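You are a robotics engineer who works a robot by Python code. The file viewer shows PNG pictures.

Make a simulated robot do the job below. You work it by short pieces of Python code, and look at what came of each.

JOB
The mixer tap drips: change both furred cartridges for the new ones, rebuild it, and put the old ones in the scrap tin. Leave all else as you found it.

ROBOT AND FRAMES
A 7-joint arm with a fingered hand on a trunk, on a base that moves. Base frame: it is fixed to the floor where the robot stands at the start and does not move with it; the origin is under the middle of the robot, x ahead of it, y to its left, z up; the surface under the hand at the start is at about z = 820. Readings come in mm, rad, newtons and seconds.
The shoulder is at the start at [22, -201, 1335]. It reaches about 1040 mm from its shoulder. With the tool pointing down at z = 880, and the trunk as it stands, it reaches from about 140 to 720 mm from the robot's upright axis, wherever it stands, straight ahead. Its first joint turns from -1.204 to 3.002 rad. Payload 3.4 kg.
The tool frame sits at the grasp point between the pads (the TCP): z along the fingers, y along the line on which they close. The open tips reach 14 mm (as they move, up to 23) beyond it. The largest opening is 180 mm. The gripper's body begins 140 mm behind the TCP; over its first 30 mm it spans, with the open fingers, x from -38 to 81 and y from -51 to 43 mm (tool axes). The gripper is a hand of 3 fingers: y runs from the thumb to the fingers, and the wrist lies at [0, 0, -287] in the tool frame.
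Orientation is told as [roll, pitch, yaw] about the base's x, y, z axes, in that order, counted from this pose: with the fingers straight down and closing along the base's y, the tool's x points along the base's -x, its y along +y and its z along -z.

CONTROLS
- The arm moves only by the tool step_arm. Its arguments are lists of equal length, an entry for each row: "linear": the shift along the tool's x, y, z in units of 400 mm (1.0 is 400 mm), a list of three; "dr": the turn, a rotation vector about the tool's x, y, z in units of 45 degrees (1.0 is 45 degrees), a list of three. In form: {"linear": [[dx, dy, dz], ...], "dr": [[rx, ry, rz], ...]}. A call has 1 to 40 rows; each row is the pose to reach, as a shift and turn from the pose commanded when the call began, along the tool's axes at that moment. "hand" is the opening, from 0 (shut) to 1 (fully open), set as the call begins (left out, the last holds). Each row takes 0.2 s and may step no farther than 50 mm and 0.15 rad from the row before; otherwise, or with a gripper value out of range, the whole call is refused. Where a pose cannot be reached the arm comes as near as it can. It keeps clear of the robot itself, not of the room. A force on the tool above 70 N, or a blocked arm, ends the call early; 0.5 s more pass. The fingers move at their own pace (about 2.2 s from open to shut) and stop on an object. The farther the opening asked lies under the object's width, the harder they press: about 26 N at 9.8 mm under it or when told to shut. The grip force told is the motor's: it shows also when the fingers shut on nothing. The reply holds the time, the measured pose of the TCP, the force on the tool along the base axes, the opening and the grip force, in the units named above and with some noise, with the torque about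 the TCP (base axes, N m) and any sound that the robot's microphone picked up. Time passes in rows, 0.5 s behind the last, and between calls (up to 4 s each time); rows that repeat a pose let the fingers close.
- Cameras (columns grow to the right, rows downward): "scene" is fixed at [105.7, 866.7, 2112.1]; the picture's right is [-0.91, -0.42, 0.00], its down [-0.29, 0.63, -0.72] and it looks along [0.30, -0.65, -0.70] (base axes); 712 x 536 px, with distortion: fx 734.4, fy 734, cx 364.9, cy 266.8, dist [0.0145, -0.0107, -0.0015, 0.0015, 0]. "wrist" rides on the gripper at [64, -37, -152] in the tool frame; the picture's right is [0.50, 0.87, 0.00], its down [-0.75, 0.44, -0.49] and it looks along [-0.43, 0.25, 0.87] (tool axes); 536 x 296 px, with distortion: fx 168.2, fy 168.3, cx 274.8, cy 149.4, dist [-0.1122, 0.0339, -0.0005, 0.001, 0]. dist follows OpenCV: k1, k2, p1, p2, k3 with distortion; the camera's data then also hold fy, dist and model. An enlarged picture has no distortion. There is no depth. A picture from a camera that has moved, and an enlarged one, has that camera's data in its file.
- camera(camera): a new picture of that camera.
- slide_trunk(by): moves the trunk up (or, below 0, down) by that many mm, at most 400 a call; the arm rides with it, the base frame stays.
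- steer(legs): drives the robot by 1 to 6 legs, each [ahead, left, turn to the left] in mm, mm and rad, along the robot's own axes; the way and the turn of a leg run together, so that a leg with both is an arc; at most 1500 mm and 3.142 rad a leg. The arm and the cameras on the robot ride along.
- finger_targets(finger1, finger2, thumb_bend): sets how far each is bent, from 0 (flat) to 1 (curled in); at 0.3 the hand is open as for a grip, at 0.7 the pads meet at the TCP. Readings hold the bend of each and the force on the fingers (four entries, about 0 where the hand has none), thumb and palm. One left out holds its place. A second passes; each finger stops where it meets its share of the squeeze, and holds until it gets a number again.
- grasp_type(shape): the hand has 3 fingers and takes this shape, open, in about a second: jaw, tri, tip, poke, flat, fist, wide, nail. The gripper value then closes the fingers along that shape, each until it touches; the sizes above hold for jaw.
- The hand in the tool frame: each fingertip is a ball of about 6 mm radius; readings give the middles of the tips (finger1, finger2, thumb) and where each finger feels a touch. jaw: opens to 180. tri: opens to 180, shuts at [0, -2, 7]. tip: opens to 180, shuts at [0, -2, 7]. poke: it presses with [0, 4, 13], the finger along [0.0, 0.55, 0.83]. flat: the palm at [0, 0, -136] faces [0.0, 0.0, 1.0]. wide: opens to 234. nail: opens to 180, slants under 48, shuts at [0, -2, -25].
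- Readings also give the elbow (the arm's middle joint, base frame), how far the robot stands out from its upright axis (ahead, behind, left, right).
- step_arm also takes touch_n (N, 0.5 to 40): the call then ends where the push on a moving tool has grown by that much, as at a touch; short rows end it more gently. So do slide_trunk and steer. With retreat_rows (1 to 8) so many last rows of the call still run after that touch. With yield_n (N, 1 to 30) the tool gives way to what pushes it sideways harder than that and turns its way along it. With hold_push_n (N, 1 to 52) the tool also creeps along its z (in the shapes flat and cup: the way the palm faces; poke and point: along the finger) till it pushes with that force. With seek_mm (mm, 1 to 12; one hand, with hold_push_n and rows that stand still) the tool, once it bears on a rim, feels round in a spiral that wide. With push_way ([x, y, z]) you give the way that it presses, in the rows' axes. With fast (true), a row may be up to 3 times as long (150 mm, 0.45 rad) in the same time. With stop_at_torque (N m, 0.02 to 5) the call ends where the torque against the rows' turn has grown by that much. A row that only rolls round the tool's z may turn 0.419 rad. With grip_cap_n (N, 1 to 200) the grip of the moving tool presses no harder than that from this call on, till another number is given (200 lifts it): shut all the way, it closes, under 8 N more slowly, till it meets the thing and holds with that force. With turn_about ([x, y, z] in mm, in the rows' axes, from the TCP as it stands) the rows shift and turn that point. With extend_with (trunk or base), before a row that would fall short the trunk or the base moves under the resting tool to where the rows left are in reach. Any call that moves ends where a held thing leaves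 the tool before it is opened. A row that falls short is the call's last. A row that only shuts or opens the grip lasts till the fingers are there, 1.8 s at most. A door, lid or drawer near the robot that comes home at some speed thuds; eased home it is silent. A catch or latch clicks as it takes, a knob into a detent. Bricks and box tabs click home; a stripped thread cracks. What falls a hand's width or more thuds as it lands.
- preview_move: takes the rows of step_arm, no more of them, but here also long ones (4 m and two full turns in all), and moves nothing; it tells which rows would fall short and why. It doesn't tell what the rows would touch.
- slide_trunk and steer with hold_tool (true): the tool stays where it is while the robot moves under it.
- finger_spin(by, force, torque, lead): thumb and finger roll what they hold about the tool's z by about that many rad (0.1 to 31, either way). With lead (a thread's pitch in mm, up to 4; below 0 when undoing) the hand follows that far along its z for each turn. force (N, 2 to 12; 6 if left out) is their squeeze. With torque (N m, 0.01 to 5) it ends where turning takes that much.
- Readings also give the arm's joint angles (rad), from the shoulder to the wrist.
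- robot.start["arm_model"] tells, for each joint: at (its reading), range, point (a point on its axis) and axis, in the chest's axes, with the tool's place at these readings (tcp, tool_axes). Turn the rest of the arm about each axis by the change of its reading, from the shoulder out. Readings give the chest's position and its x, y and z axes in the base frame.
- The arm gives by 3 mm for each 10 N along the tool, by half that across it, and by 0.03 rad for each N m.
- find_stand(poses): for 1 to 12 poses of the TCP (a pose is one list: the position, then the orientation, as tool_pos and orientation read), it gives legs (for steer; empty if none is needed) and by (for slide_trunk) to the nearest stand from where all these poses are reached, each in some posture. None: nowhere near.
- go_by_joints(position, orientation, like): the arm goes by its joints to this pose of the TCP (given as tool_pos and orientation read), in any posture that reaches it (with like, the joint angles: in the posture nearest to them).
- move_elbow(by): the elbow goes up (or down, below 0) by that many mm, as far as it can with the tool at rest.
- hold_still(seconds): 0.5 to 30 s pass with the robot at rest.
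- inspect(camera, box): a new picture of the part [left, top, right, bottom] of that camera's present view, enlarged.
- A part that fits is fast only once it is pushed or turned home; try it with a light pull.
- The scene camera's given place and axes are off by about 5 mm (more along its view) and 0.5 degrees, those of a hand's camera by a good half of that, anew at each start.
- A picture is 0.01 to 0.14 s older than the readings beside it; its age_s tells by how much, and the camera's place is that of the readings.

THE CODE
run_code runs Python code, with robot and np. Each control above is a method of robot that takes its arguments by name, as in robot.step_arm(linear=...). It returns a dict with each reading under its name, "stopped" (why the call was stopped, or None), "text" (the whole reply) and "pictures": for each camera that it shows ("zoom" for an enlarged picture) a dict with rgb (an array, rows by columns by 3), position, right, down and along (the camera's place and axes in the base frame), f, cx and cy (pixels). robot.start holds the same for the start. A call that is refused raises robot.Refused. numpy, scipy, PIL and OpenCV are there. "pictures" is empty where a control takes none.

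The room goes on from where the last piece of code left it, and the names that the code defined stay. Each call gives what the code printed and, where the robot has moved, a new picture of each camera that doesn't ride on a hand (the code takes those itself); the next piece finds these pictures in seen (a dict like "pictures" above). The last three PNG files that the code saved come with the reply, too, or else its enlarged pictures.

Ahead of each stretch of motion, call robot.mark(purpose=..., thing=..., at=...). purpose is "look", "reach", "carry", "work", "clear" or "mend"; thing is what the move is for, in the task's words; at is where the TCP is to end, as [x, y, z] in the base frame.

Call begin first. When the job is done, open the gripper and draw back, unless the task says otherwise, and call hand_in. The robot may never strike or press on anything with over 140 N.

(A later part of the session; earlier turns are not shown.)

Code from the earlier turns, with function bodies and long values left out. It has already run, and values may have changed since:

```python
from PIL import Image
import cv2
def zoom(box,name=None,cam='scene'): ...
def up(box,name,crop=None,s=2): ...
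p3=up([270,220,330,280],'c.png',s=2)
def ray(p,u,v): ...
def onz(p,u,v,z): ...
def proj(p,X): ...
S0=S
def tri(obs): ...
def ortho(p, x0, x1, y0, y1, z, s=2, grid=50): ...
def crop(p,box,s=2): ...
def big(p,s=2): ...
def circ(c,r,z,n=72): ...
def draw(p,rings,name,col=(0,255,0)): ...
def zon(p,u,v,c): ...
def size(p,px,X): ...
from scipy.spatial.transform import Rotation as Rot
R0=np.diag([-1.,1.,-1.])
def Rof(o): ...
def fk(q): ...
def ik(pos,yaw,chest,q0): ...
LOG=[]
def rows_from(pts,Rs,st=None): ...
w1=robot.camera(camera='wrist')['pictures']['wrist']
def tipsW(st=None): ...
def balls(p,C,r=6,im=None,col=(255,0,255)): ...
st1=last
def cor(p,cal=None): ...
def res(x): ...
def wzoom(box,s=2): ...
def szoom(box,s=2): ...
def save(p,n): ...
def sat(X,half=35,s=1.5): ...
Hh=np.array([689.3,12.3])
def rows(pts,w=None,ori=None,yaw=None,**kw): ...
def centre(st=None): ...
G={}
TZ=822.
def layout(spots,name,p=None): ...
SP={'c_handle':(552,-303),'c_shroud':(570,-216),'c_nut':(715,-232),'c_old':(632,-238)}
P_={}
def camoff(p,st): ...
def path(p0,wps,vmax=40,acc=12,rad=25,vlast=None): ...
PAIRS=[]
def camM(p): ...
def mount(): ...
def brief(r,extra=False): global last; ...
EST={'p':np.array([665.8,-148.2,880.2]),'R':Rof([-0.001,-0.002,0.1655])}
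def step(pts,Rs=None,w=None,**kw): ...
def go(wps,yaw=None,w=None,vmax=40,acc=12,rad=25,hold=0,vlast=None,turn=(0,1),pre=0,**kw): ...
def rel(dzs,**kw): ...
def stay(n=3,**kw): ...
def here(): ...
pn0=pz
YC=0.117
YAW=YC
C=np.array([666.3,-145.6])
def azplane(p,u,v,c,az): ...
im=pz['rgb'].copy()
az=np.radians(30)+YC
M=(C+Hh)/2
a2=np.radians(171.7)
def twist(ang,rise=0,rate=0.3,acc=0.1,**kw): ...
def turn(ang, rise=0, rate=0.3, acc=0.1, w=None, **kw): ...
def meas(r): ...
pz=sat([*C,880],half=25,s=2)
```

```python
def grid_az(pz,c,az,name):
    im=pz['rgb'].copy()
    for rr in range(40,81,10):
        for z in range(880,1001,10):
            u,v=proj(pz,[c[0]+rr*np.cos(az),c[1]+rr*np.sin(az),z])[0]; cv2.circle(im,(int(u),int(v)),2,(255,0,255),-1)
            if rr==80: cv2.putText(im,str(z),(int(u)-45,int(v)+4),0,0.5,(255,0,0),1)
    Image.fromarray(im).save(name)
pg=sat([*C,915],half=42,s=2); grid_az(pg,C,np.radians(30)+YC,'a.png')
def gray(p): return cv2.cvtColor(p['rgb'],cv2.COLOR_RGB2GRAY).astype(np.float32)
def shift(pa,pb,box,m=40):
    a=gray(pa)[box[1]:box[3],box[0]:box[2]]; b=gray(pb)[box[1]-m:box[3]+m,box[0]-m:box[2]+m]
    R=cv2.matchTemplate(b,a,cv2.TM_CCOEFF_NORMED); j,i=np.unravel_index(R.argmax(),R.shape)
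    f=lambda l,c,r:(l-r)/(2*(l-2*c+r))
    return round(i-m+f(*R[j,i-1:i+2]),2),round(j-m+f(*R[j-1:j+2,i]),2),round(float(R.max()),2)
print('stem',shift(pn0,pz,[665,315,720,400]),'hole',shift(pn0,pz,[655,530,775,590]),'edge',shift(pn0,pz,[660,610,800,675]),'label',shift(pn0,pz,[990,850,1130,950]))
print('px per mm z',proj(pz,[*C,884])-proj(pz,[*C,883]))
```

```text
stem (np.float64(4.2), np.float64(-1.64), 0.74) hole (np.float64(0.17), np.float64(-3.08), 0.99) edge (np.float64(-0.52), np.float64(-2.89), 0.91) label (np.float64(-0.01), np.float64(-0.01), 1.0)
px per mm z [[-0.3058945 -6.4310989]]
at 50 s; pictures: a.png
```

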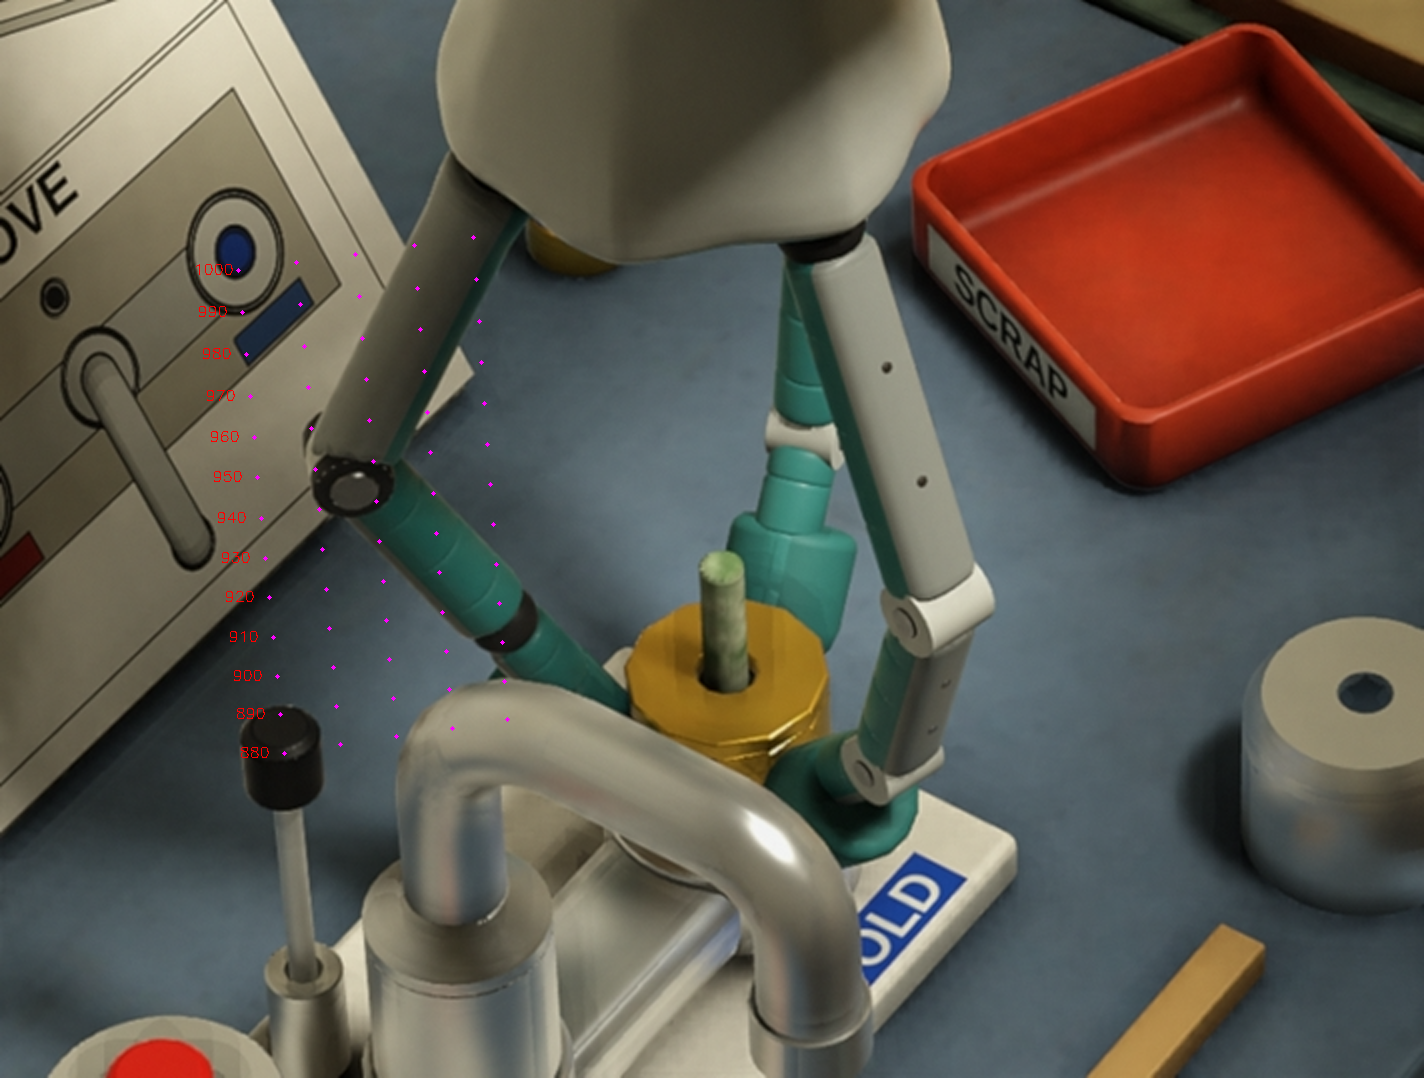

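```python
def turn(ang,rise=0,rate=0.38,acc=0.13,w=None,pre=0,lead=0,hold=0,**kw):
    # ang>0: anticlockwise from above; rise follows the turn, lead is an extra shift taken up at once
    a=np.array([p[0] for p in path([0,0,0],[[abs(ang)*100,0,0]],vmax=rate*100,acc=acc*100)])/100*np.sign(ang)
    p0,Rc=EST['p'].copy(),EST['R'].copy()
    zz=[rise*x/ang+lead*min(1,(i+1)/4) for i,x in enumerate(a)]
    lin=[[0,0,0]]*pre+[[0,0,-z/400] for z in zz]; dr=[[0,0,0]]*pre+[[0,0,-x/(np.pi/4)] for x in a]
    lin+=[lin[-1]]*hold; dr+=[dr[-1]]*hold
    if w is not None: kw['hand']=float(np.clip(w/180,0,1))
    r=brief(robot.step_arm(linear=lin,dr=dr,**kw)); mp,mR=meas(r)
    F=np.array(r['ft_force']); mc=mp-np.where(abs(F)>1.5,F,0)*np.array([0.15,0.15,0.3])
    e=p0+[0,0,zz[-1]]
    if r['stopped'] or 'hold_push_n' in kw: e[2]=mc[2]
    Re=Rc@Rot.from_rotvec([0,0,-ang]).as_matrix()
    if r['stopped']: Re=Rc@Rot.from_rotvec([0,0,Rot.from_matrix(Rc.T@mR).as_rotvec()[2]]).as_matrix()
    EST['p']=e+0.2*(mc-e); EST['R']=Rot.from_rotvec(0.15*Rot.from_matrix(mR@Re.T).as_rotvec()).as_matrix()@Re
    print('    est',EST['p'].round(1),'J7',r['joint angles'][6]); return r
def nutrise():
    pz=sat([*C,880],half=25,s=2); save(pz,'a.png'); s=shift(pn0,pz,[655,530,775,590]); print('rise',round(-s[1]/6.43,2),s)
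r=turn(-np.radians(270),w=44,pre=1,rise=1)
r=stay(3,w=0,grip_cap_n=26)
r=turn(np.radians(270),rise=1.1,lead=2.0,hold=2,stop_at_torque=0.9)
nutrise(); save(wzoom([240,95,320,170]),'b.png')
```

```text
t 54.8 pos [664.9, -145.6, 879.9] ori [-0.001, 0.002, -2.497] | cam [ 666.2  -149.77  880.7 ] [-0.003   0.0027 -2.4977] F [-0.3, 0.4, 1.0] T [-0.02, 0.0, 0.04] w 45.3 g 0.0
    tips [[25.3, 14.9, 6.7], [-24.3, 14.8, 7.6], [-0.8, -29.6, 7.0]] ff [0.0, 0.0, 0.1, 0.0, 0.0, 0.0]
    est [ 666.3 -146.   880.1] J7 2.009
t 57.0 pos [666.8, -144.9, 879.7] ori [-0.001, 0.004, -2.497] | cam [ 666.53 -148.17  879.52] [-2.4000e-03  2.7000e-03 -2.4968e+00] F [-1.3, 0.8, -0.8] T [-0.04, -0.04, 0.01] w 33.3 g 26.2
    mean force: [-0.41, 0.6, -0.14]
    touch: [[15.2, 9.7, 6.9], [-14.7, 9.2, 7.8], [0.5, -17.3, 6.2]]
    tips [[18.5, 11.2, 7.3], [-17.7, 9.8, 6.9], [0.4, -21.4, 6.2]] ff [23.5, 23.7, 0.0, 0.0, 25.7, 0.0]
    est [ 666.4 -146.2  879.9]
t 60.8 pos [666.2, -145.1, 881.0] ori [-0.003, -0.004, 2.215] | cam [ 665.24 -147.76  880.07] [-0.0031 -0.0036  2.2145] F [-3.1, 1.9, -5.9] T [-0.04, 0.05, -0.02] w 33.4 g 25.7
    mean force: [-2.78, 1.83, -7.04]
    touch: [[16.6, 8.9, 7.6], [-14.8, 9.0, 7.3], [-0.5, -18.4, 5.3]]
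    tips [[18.5, 11.2, 7.3], [-17.9, 11.0, 7.5], [0.4, -21.4, 6.2]] ff [23.3, 25.2, 0.0, 0.0, 24.0, 0.0]
    est [ 666.4 -146.3  882.9] J7 -2.653
rise 1.6 (np.float64(0.13), np.float64(-10.32), 0.98)
at 61 s; pictures: scene, a.png, b.png
```

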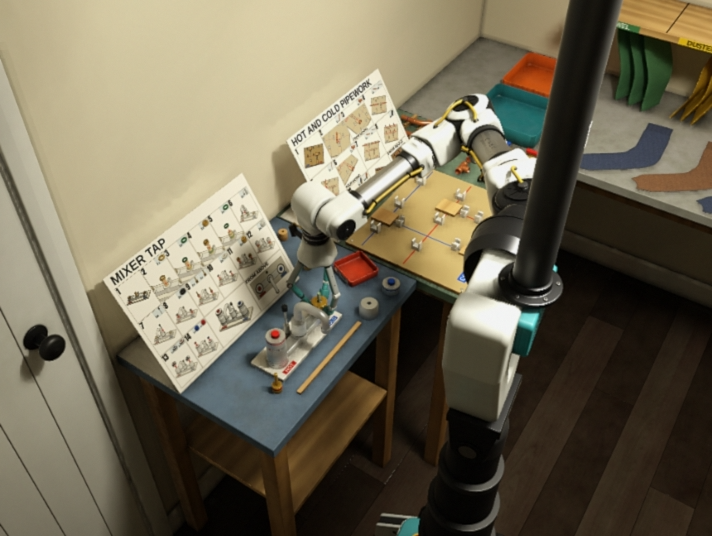

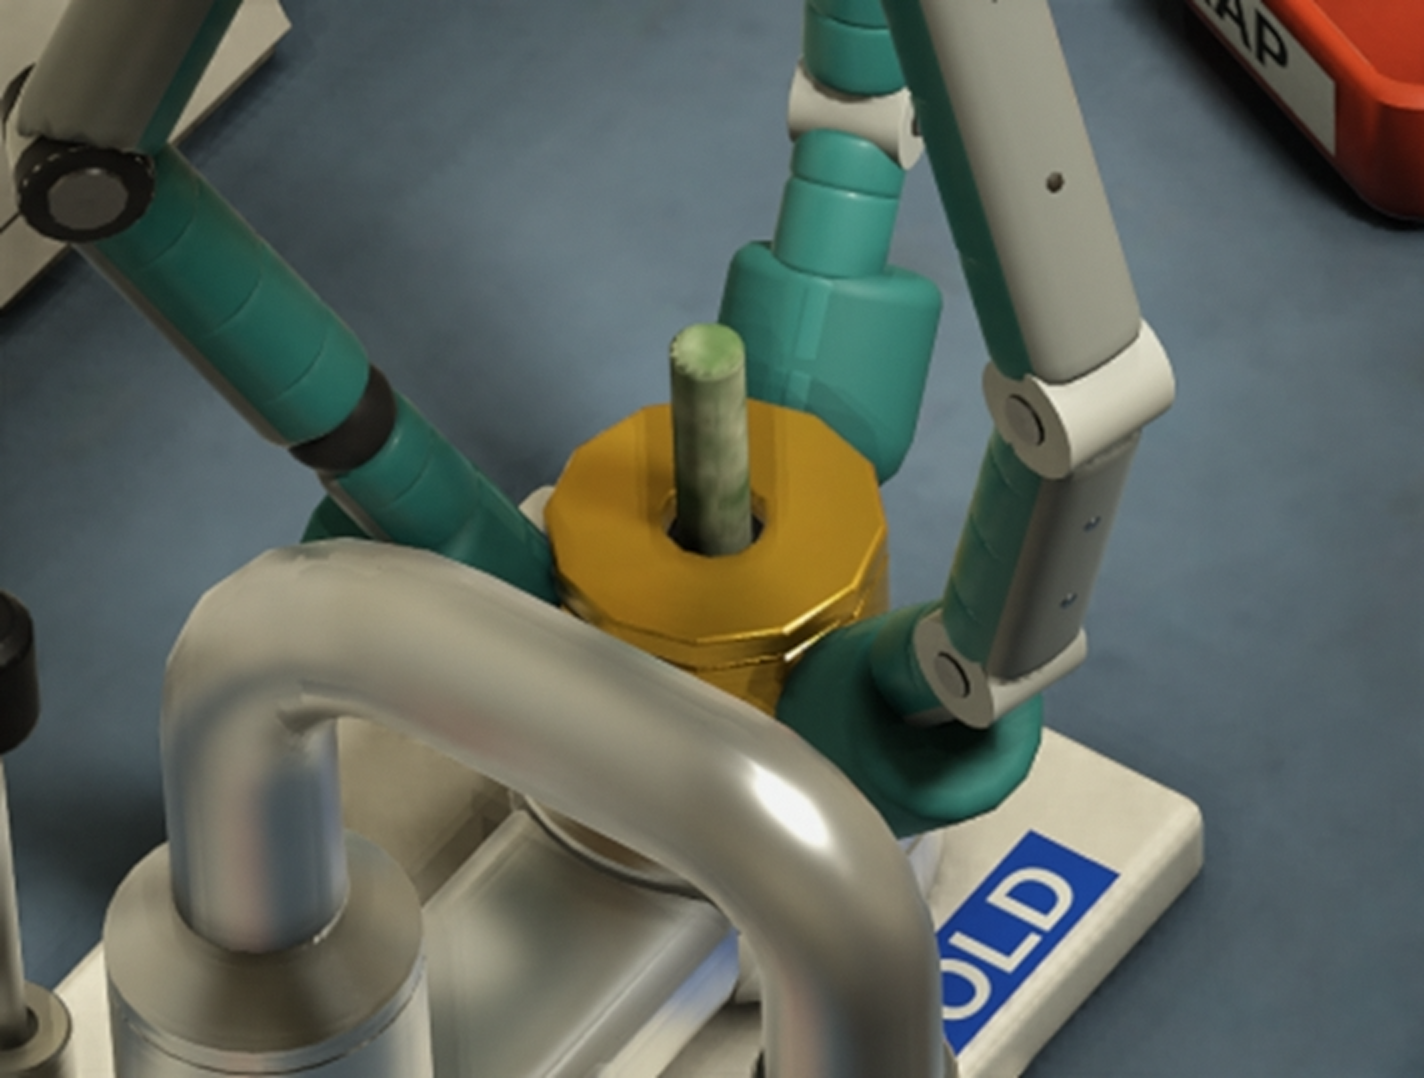

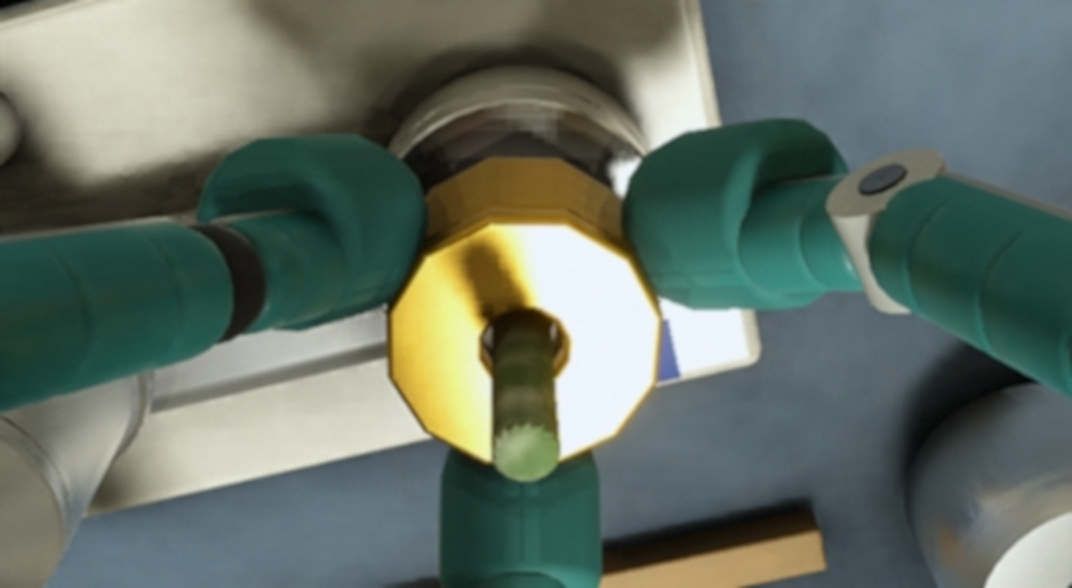

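```python
import re
def mount():
    Rm=Rot.from_matrix([R.T@M for c,M,t,R in PAIRS]).mean().as_matrix()
    A=np.concatenate([np.c_[M@Rm.T,np.eye(3)[:,:2]] for c,M,t,R in PAIRS]); b=np.concatenate([c-t for c,M,t,R in PAIRS])
    x=np.linalg.lstsq(A,b,rcond=None)[0]; return Rm,x[:3],np.r_[x[3:],0],(A@x-b).reshape(-1,3).std(0)
print(mount()[1:])
def brief(r,extra=False):
    global last
    p=robot.camera(camera='wrist')['pictures']['wrist']
    PAIRS.append((np.array(p['position']),camM(p),np.array(r['tool_pos']),Rof(r['orientation'])))
    Rm,off,b,sd=mount(); Rt=camM(p)@Rm.T; cp=np.array(p['position'])-Rt@off-b
    r['cam_tool']=cp.round(2); r['cam_ori']=Rot.from_matrix(Rt@R0.T).as_euler('xyz').round(4)
    last=r; LOG.append({k:v for k,v in r.items() if k!='pictures'})
    print('t',r.get('t'),'pos',r['tool_pos'],'ori',r['orientation'],'| cam',r['cam_tool'],'F',r['ft_force'],'T',r['torque'],'w',r['width'],'g',r['grip_force'])
    known=('t:','tool_pos','orientation','ft_force','torque:','width','grip_force','shape','bend','finger forces','fingertips','joint angles','elbow','trunk travel','robot x','stands out','chest ','joints allow')
    for l in r['text'].split('\n'):
        if extra or not l.startswith(known): print('   ',l[:150])
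    if not extra: print('    tips',r['fingertips'],'ff',r['finger forces'])
    return r
def meanF(r):
    m=re.search(r'mean force: \[(.*?)\]',r['text']); return np.array([float(x) for x in m.group(1).split(',')]) if m else np.array(r['ft_force'])
EST['p'][:2]=[666.4,-146.0]
tot=390
for k in range(3):
    r=turn(-np.radians(270),w=44,pre=1,lead=-2.0)
    r=stay(3,w=0,grip_cap_n=26)
    r=turn(np.radians(270),rise=1.1,lead=2.0,hold=2,stop_at_torque=0.9); tot+=270
    nutrise(); print('TOTAL',tot)
    if r['stopped'] or meanF(r)[2]>-2.5: break
save(wzoom([240,95,320,170]),'b.png')
```

```text
(array([  63.78967697,  -36.95197273, -152.15201679]), array([-0.17645849, -2.12583927,  0.        ]), array([0.71214158, 0.65875822, 0.59526821]))
t 66.5 pos [666.0, -145.0, 882.1] ori [-0.005, 0.001, -2.5] | cam [ 666.18 -145.13  881.36] F [0.0, 0.3, 0.6] T [-0.02, -0.05, 0.01] w 44.7 g 0.1
    tips [[23.7, 14.0, 6.9], [-25.4, 14.7, 7.4], [0.1, -28.1, 7.1]] ff [0.0, 0.0, 0.0, 0.0, 0.0, 0.1]
    est [ 666.3 -145.8  881. ] J7 2.007
t 67.8 pos [666.4, -145.4, 880.7] ori [-0.005, 0.001, -2.5] | cam [ 666.48 -144.84  882.2 ] F [0.3, 1.1, 0.2] T [-0.02, -0.01, -0.03] w 33.2 g 18.1
    mean force: [-0.07, 0.05, -0.36]
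    touch: [[15.1, 9.4, 6.8], [-15.5, 8.9, 6.4], [0.1, -18.2, 6.2]]
    tips [[18.6, 10.1, 6.8], [-18.8, 10.8, 7.6], [-0.2, -21.3, 5.1]] ff [16.4, 16.3, 0.1, 0.0, 17.0, 0.1]
    est [ 666.4 -145.6  881.2]
t 71.7 pos [666.0, -145.2, 883.3] ori [0.003, -0.002, 2.214] | cam [ 666.49 -145.75  883.18] F [-1.5, -1.5, -3.0] T [-0.06, 0.04, -0.01] w 33.5 g 25.6
    mean force: [-1.4, -1.78, -3.59]
    touch: [[16.0, 8.5, 7.5], [-16.6, 9.8, 6.9], [-0.1, -18.4, 6.7]]
    tips [[18.6, 10.1, 6.8], [-17.9, 11.6, 7.8], [-0.2, -21.3, 5.1]] ff [25.4, 24.7, 0.1, 0.0, 23.2, 0.1]
    est [ 666.3 -145.6  884.3] J7 -2.651
rise 2.73 (np.float64(-0.24), np.float64(-17.53), 0.98)
TOTAL 660
t 77.0 pos [666.9, -144.4, 882.2] ori [-0.004, 0.001, -2.496] | cam [ 667.81 -145.19  882.13] F [-0.5, -0.1, -0.1] T [-0.03, -0.01, 0.03] w 44.2 g 0.0
    tips [[26.1, 13.4, 7.5], [-23.8, 13.9, 7.9], [-0.3, -27.4, 6.7]] ff [0.0, 0.0, 0.0, 0.0, 0.0, 0.0]
    est [ 666.5 -145.4  882.2] J7 1.997
t 78.5 pos [667.2, -144.6, 882.3] ori [-0.004, 0.001, -2.495] | cam [ 666.81 -144.88  882.6 ] F [-1.3, 1.6, -0.4] T [-0.05, 0.02, 0.0] w 33.6 g 18.3
    mean force: [-0.38, 0.39, -0.13]
    touch: [[14.4, 9.1, 6.8], [-15.6, 10.6, 6.4], [-0.3, -17.7, 5.6]]
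    tips [[16.8, 10.3, 7.2], [-18.6, 11.5, 6.9], [0.0, -20.9, 5.8]] ff [16.5, 16.9, 0.1, 0.0, 18.3, 0.1]
    est [ 666.7 -145.3  882.3]
t 82.1 pos [666.4, -144.6, 884.4] ori [-0.004, -0.003, 2.207] | cam [ 666.75 -146.24  883.74] F [1.7, -0.6, -1.7] T [-0.06, 0.08, -0.04] w 33.0 g 26.3
    mean force: [0.15, -1.38, -1.92]
    touch: [[14.6, 8.5, 6.8], [-16.0, 10.1, 6.2], [0.2, -18.3, 5.8]]
    tips [[17.1, 10.3, 7.0], [-18.9, 11.2, 7.6], [0.0, -20.9, 5.8]] ff [24.9, 25.3, 0.1, 0.0, 24.5, 0.0]
    est [ 666.6 -145.3  885.2] J7 -2.651
rise 3.86 (np.float64(-0.46), np.float64(-24.83), 0.97)
TOTAL 930
at 82 s; pictures: scene, a.png, b.png
```

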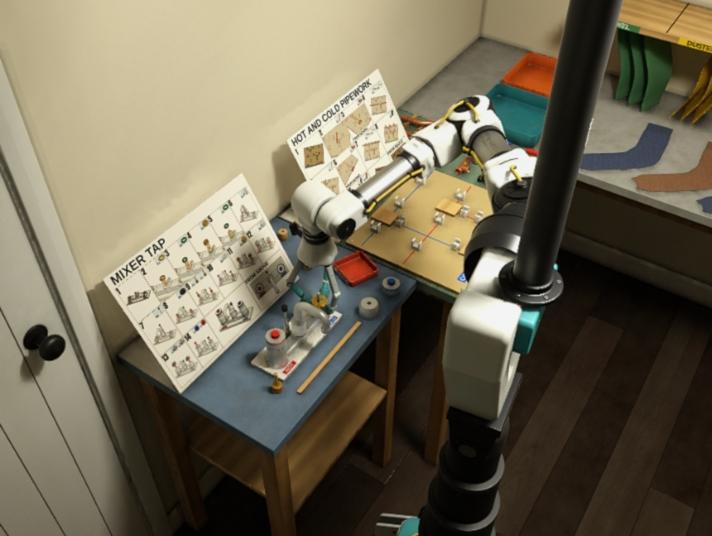

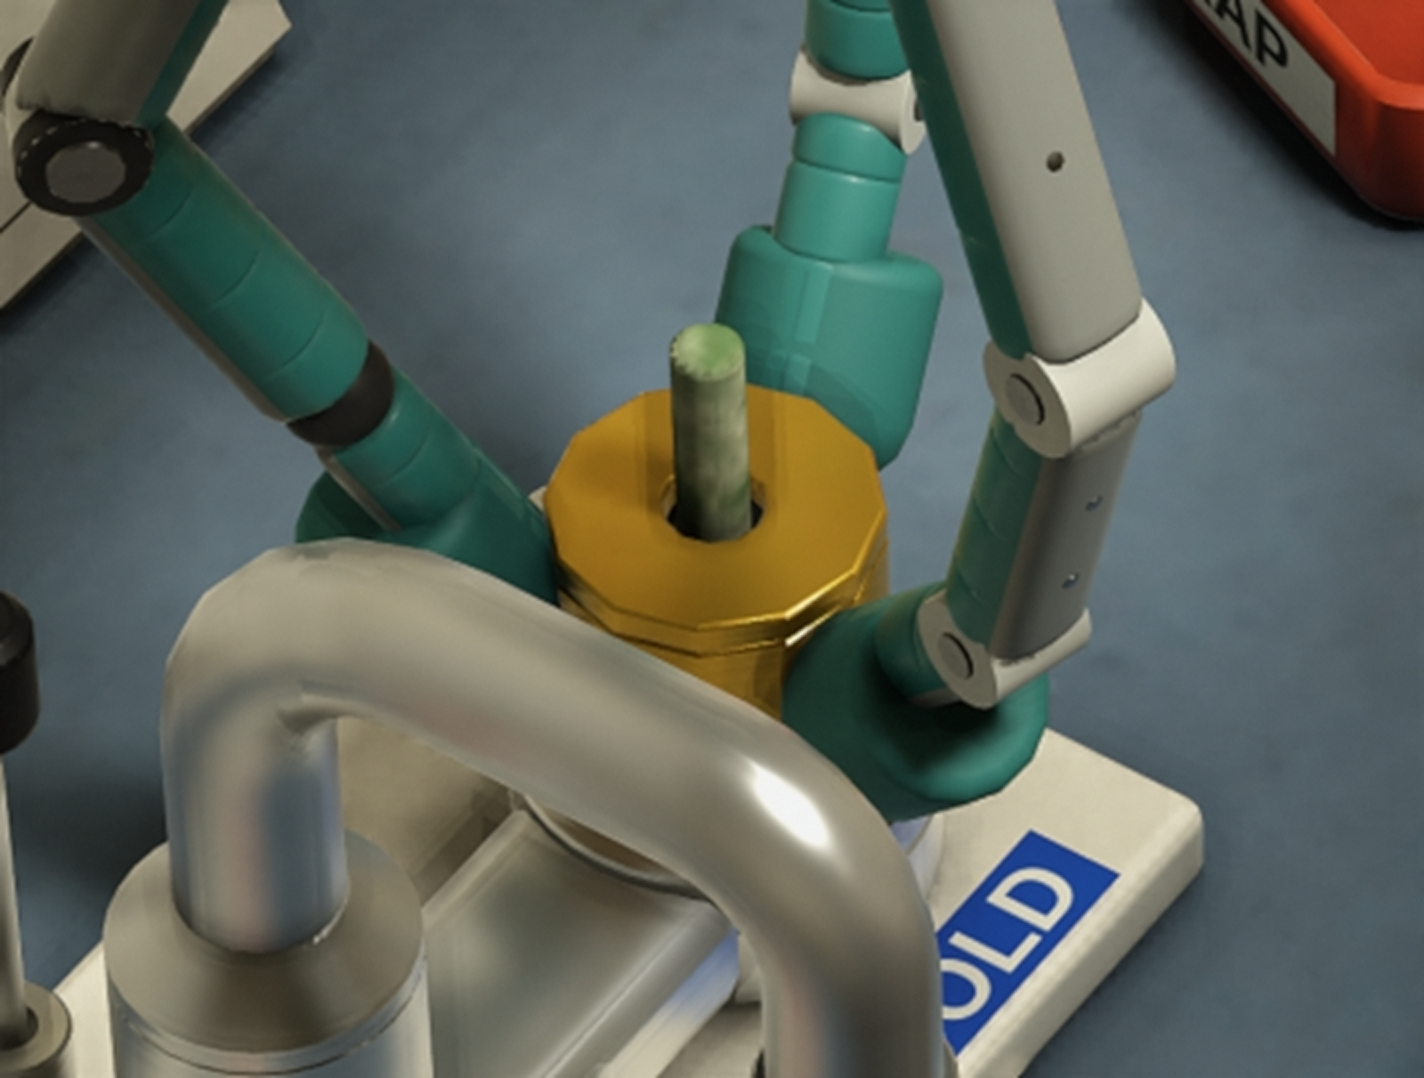

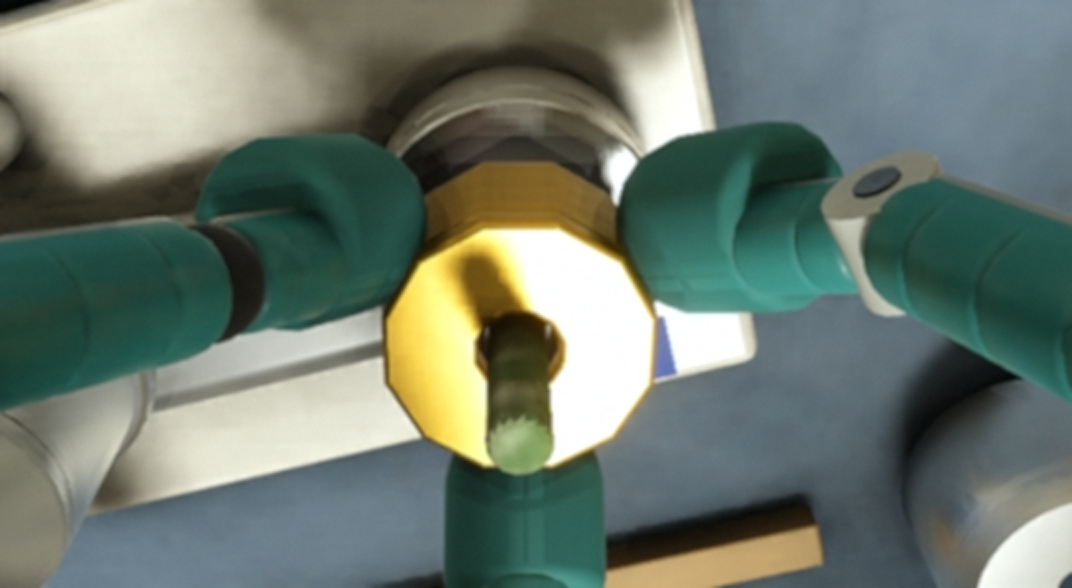

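```python
def nutrise():
    pz=sat([*C,880],half=25,s=2); save(pz,'a.png'); s=shift(pn0,pz,[655,530,775,590],m=120); print('rise',round(-s[1]/6.43,2),s); return -s[1]/6.43
ld=2.0
for k in range(3):
    r=turn(-np.radians(270),w=44,pre=1,lead=-ld); ld=3.0
    r=stay(4,w=0,grip_cap_n=26)
    r=turn(np.radians(270),rise=1.1,lead=ld,hold=2,stop_at_torque=0.9); tot+=270
    h=nutrise(); print('TOTAL',tot,tot/240)
    if r['stopped'] or abs(h-tot/240)>0.4 or meanF(r)[2]>-1: break
save(wzoom([240,95,320,170]),'b.png')
```

```text
t 86.8 pos [667.4, -145.6, 883.9] ori [-0.001, 0.001, -2.5] | cam [ 666.17 -144.77  883.42] F [-0.2, 0.8, 0.9] T [-0.01, -0.03, -0.01] w 44.9 g 0.0
    tips [[24.2, 15.0, 6.6], [-24.5, 14.1, 7.8], [-0.2, -28.5, 7.1]] ff [0.0, 0.0, 0.0, 0.1, 0.1, 0.1]
    est [ 666.7 -145.3  883.3] J7 2.002
t 88.7 pos [667.0, -145.8, 883.9] ori [-0.001, 0.001, -2.498] | cam [ 665.92 -145.02  883.39] F [0.0, 1.7, -0.9] T [-0.04, -0.01, -0.04] w 34.2 g 25.6
    mean force: [0.07, 0.46, 0.08]
    touch: [[14.9, 8.2, 6.7], [-15.1, 8.9, 6.8], [-0.5, -18.4, 5.7]]
    tips [[18.9, 10.9, 7.0], [-17.7, 11.0, 7.4], [0.0, -20.6, 6.0]] ff [23.1, 23.2, 0.1, 0.1, 25.2, 0.0]
    est [ 666.6 -145.4  883.4]
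t 92.8 pos [666.2, -146.4, 887.3] ori [0.001, 0.002, 2.209] | cam [ 666.68 -144.86  887.96] F [0.7, 0.2, -0.9] T [0.01, 0.04, -0.02] w 34.0 g 25.9
    mean force: [-0.16, 0.03, -0.86]
    touch: [[14.8, 8.4, 6.7], [-14.8, 9.9, 7.2], [0.2, -18.4, 6.2]]
    tips [[18.1, 9.6, 6.4], [-17.7, 11.0, 7.4], [0.0, -20.6, 6.0]] ff [24.8, 23.8, 0.0, 0.0, 24.9, 0.0]
    est [ 666.6 -145.5  887.6] J7 -2.649
rise 8.91 (np.float64(-6.02), np.float64(-57.31), 0.97)
TOTAL 1200 5.0
at 93 s; pictures: scene, a.png, b.png
```

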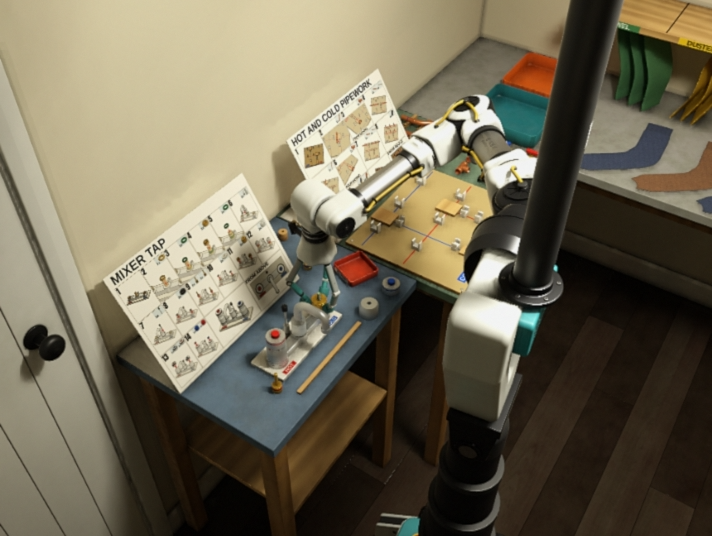

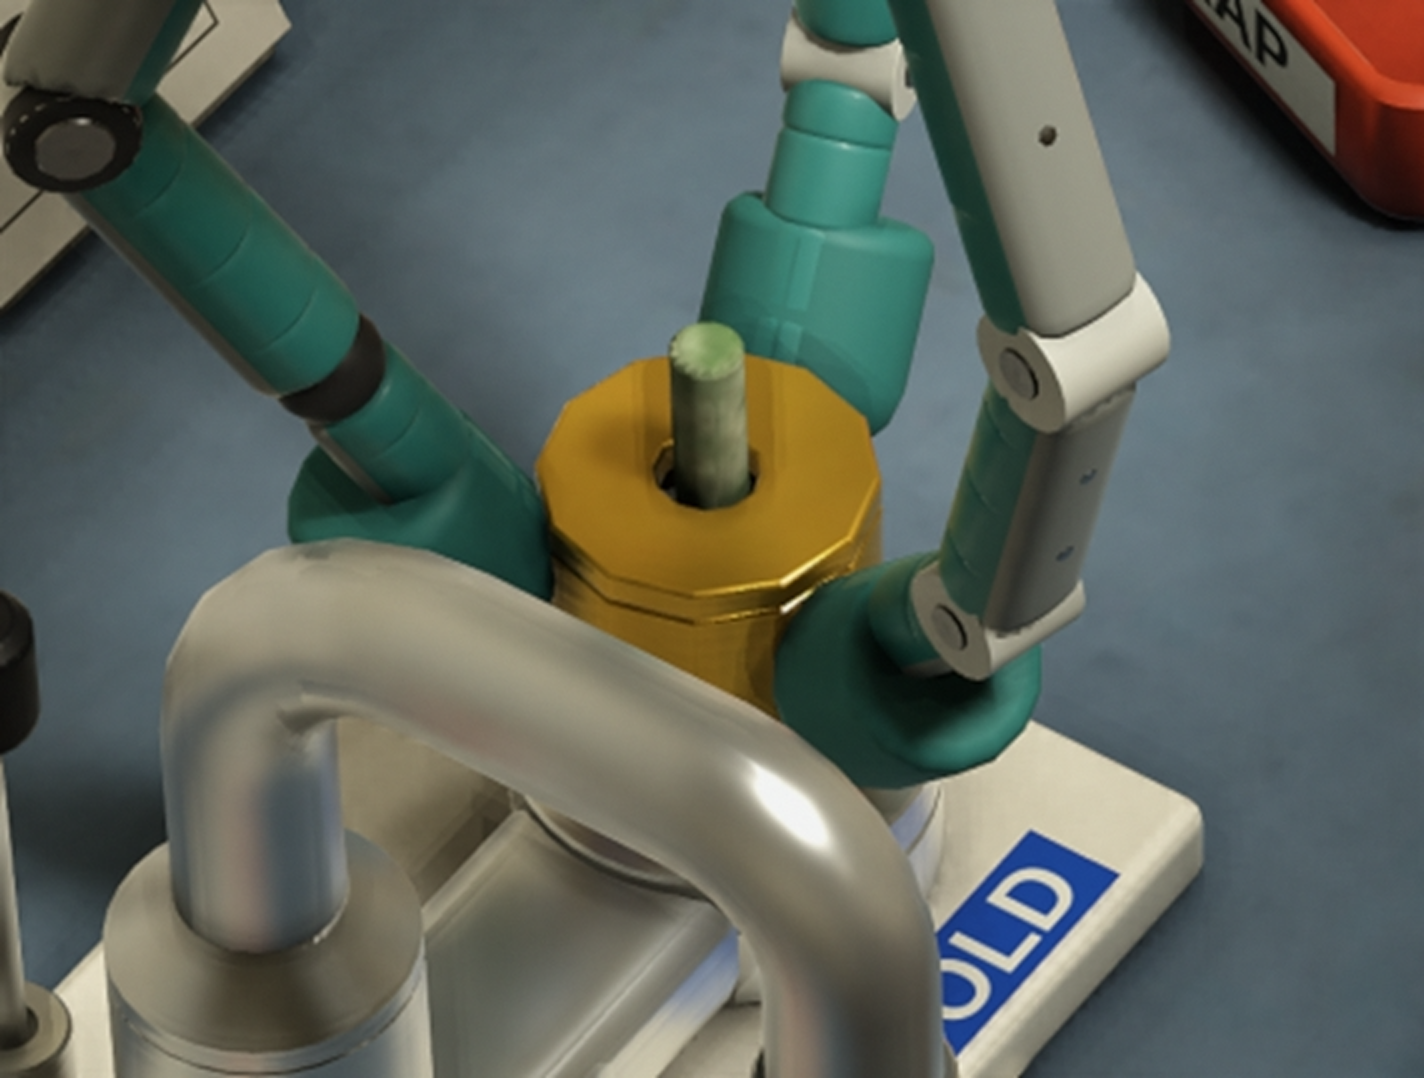

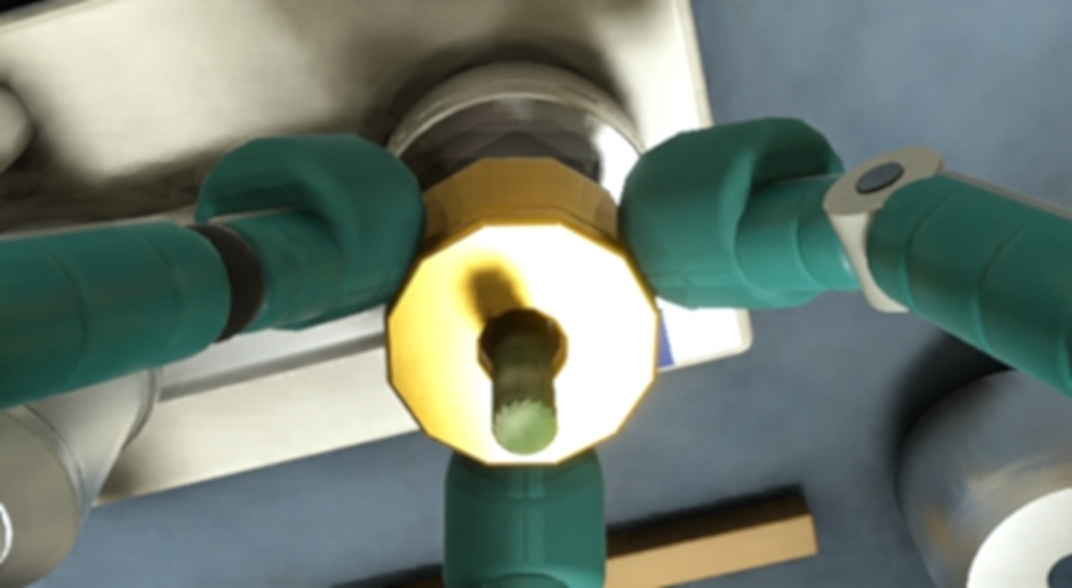

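```python
Sc=cor(S0)
BR=onz(Sc,299,277,TZ); BL=onz(Sc,180,393,TZ); e=(BL-BR)/np.linalg.norm(BL-BR)
o,d=ray(Sc,243,174); BT=o+d*((BR-o)@e)/(d@e); print('board',BR.round(),BL.round(),BT.round())
G['c_nut_free']=dict(last)
xy=SP['c_nut']
robot.mark(purpose='carry',thing='cold nut',at=[*xy,845])
r=go([[*here(),955],[*xy,935],[*xy,855]],rad=[14,35],vmax=30,turn=(0.25,0.95))
r=go([[*xy,835]],vmax=4,acc=4,touch_n=3)
P_['c_nut']=dict(last)
save(sat([*xy,845]),'a.png'); save(wzoom([240,95,320,170]),'b.png')
pz=sat([*C,880],half=25,s=2); save(pz,'c.png')
```

```text
board [ 778. -249.  822.] [842. 169. 822.] [ 922. -271. 1079.]
Traceback (most recent call last):
  File "code38", line 8, in <module>
    r=go([[*here(),955],[*xy,935],[*xy,855]],rad=[14,35],vmax=30,turn=(0.25,0.95))
  File "code27", line 32, in go
    return step(pts,Rs,w=w,**kw)
  File "code27", line 11, in step
    r=brief(robot.step_arm(linear=lin,dr=dr,**kw))
            ~~~~~~~~~~~~~~^^^^^^^^^^^^^^^^^^^^^^^
Refused: row 4 steps farther than a row can; nothing moved
at 93 s; pictures: scene
```

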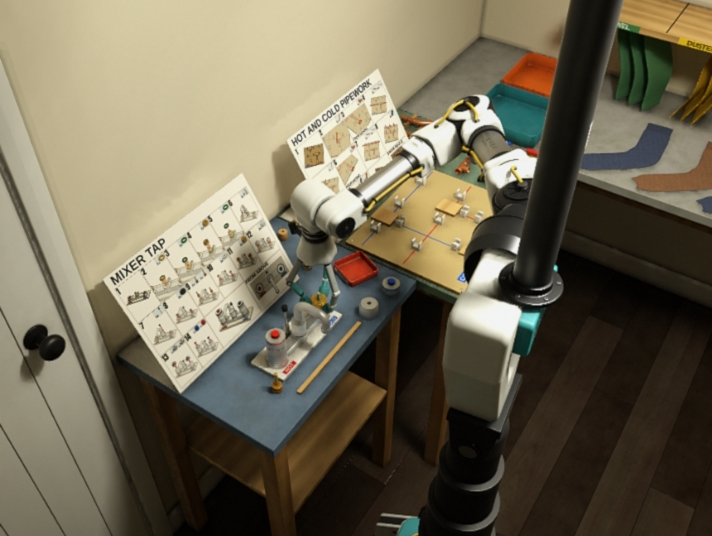

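```python
def curyaw(): return float(Rot.from_matrix(EST['R']@R0.T).as_euler('xyz')[2])
def go(wps,yaw=None,w=None,vmax=40,acc=12,rad=25,hold=0,vlast=None,turn=(0,1),pre=0,**kw):
    yaw=YAW if yaw is None else yaw
    Rc=EST['R']; Rt=Rof([0,0,yaw]); dy=yaw-curyaw()
    tilt=Rot.from_matrix(Rt@(Rot.from_rotvec([0,0,dy]).as_matrix()@Rc).T).as_rotvec()
    k=1.0
    while True:
        pts=path(EST['p'],wps,vmax*k,acc*k*k,rad,vlast); n=len(pts)
        tt=np.clip((np.arange(1,n+1)/n-turn[0])/(turn[1]-turn[0]),0,1); ss=0.7*tt+0.3*(3*tt*tt-2*tt**3)
        if np.abs(np.diff(np.r_[0,ss])).max()*abs(dy)<0.145 or k<0.1: break
        k*=0.95
    Rs=[Rot.from_rotvec(tilt*s).as_matrix()@Rot.from_rotvec([0,0,dy*s]).as_matrix()@Rc for s in ss]
    pts=[EST['p'].copy()]*pre+pts+[pts[-1]]*hold; Rs=[Rc]*pre+Rs+[Rs[-1]]*hold
    return step(pts,Rs,w=w,**kw)
YAW=YC+np.radians(120)
robot.mark(purpose='carry',thing='cold nut',at=[*xy,845])
r=go([[*here(),955],[*xy,935],[*xy,855]],rad=[14,35],vmax=35)
r=go([[*xy,835]],vmax=4,acc=4,touch_n=3)
P_['c_nut']=dict(last)
save(sat([*xy,845]),'a.png'); save(wzoom([240,95,320,170]),'b.png')
pz=sat([*C,880],half=25,s=2); save(pz,'c.png')
```

```text
t 95.7 pos [717.6, -233.1, 854.1] ori [0.001, 0.002, 2.207] | cam [ 716.17 -232.32  854.36] F [-1.0, -0.8, -1.3] T [-0.01, 0.04, -0.03] w 33.7 g 26.0
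    touch: [[15.0, 9.3, 7.0], [-14.5, 9.7, 7.0], [-0.7, -18.5, 6.8]]
    tips [[18.4, 11.2, 6.5], [-17.7, 11.0, 7.4], [0.0, -20.6, 6.0]] ff [24.5, 24.2, 0.1, 0.0, 24.3, 0.0]
    est [ 715.7 -232.2  854.7]
t 97.5 pos [715.8, -231.4, 839.4] ori [0.002, 0.002, 2.207] | cam [ 713.97 -231.92  840.83] F [0.5, -0.2, -0.6] T [0.04, 0.02, 0.0] w 33.8 g 26.0
    touch: [[15.7, 9.5, 5.9], [-15.8, 10.5, 6.1], [-0.4, -17.8, 5.8]]
    stopped in row 6: the force on the tool changed by as much as was asked; the commanded pose now lies on the row's line, as far along as the tool got
    tips [[17.5, 10.0, 6.2], [-17.7, 11.0, 7.4], [0.0, -20.6, 6.0]] ff [24.9, 24.4, 0.1, 0.0, 24.6, 0.0]
    est [ 715.1 -231.9  840.1]
at 98 s; pictures: scene, a.png, b.png, c.png
```

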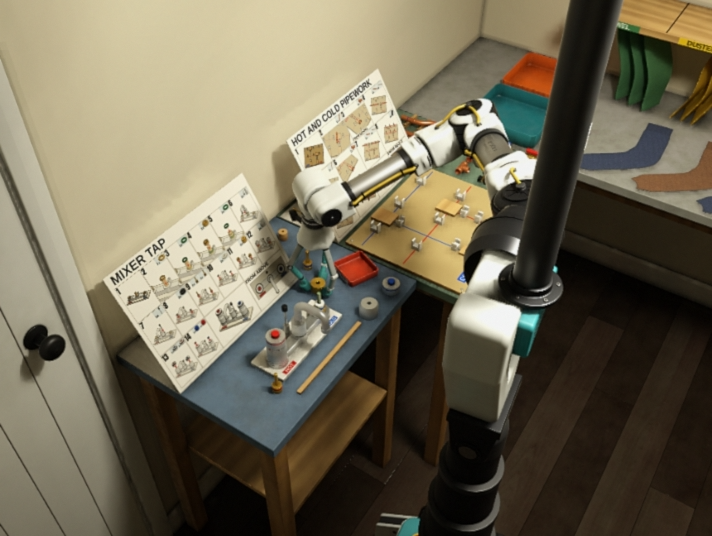

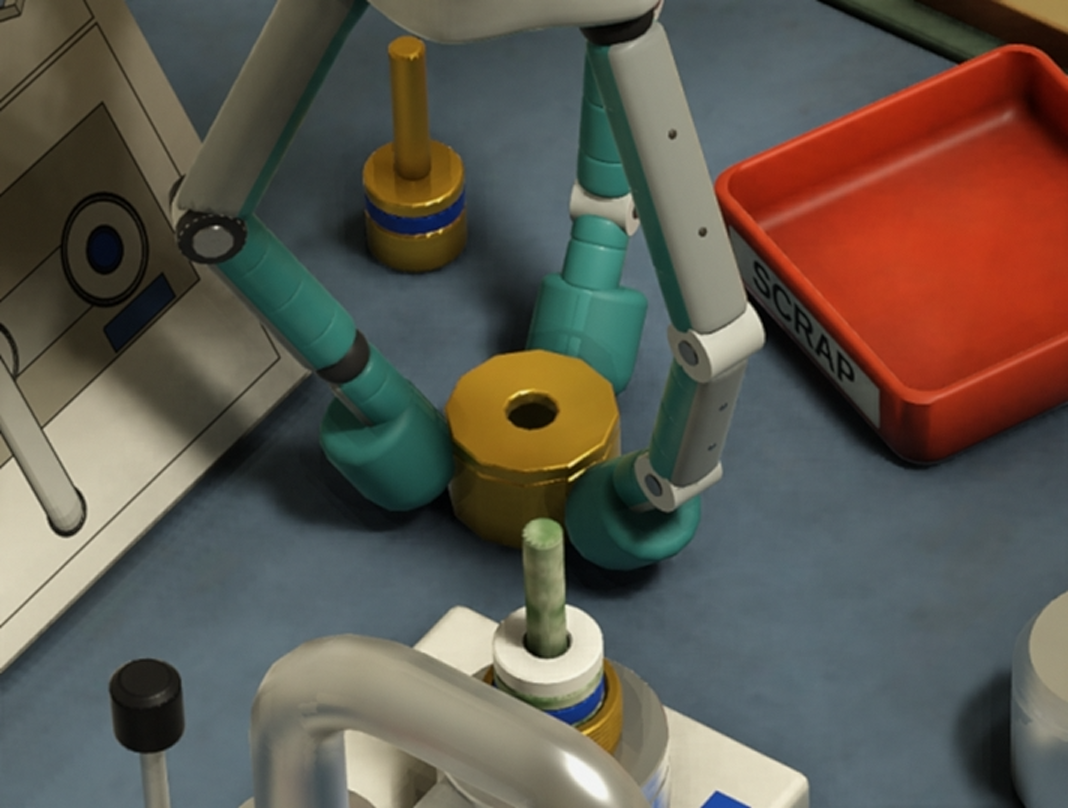

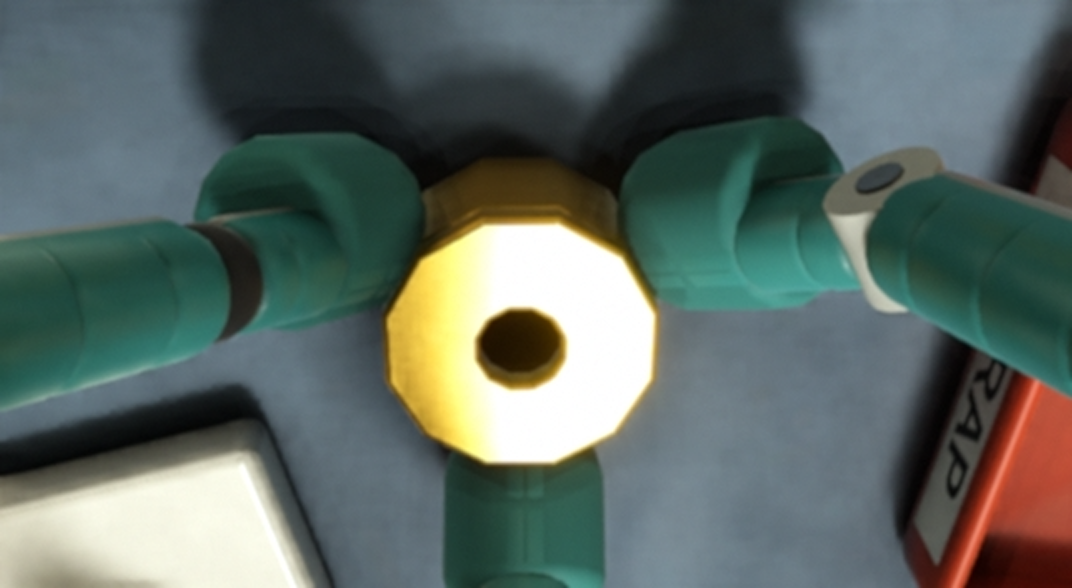

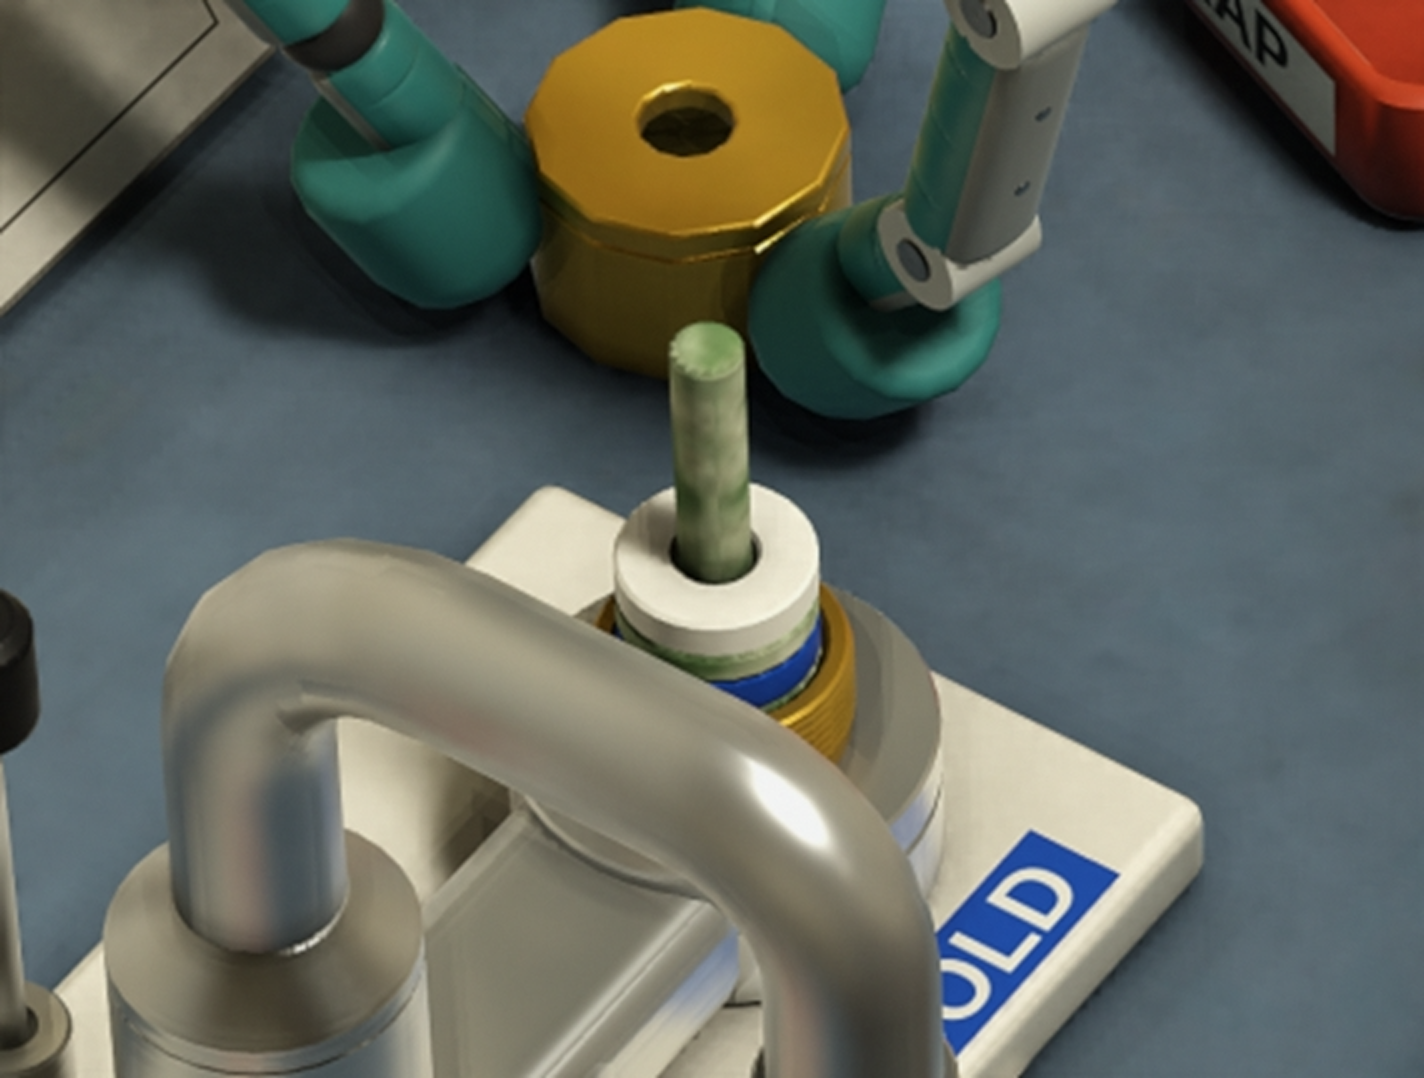

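```python
print('stem top',zon(pz,707,348,C),'washer top',zon(pz,717,555,C),size(pz,205,[*C,880]),'hole',size(pz,90,[*C,880]))
draw(pz,[(C,11,879.3),(C,11,875),(C,11.4,868),(C,15,866),(C,12.5,866),(C,24,854.5)],'a.png')
pc_old=pz
# landmarks from the first hover picture
w1['Rt']=Rof(st1['orientation']); W1=cor(big(w1))
print('peg',onz(W1,262,168,TZ+3).round(),'spool',onz(W1,222,112,TZ).round())
for u,v in [(400,72),(483,36),(540,97),(453,137)]: pass
tin=[onz(cor(crop(p3,[270,220,330,280])),0,0,TZ)]
ps=sat([665,-325,835],half=32,s=1); save(ps,'b.png')
```

```text
stem top [ 666.6 -145.5  911.3] washer top [ 666.6 -145.5  879.4] 21.853091345677324 hole 9.59404010298029
peg [ 892. -312.  825.] spool [ 886. -361.  822.]
at 98 s; pictures: a.png, b.png
```

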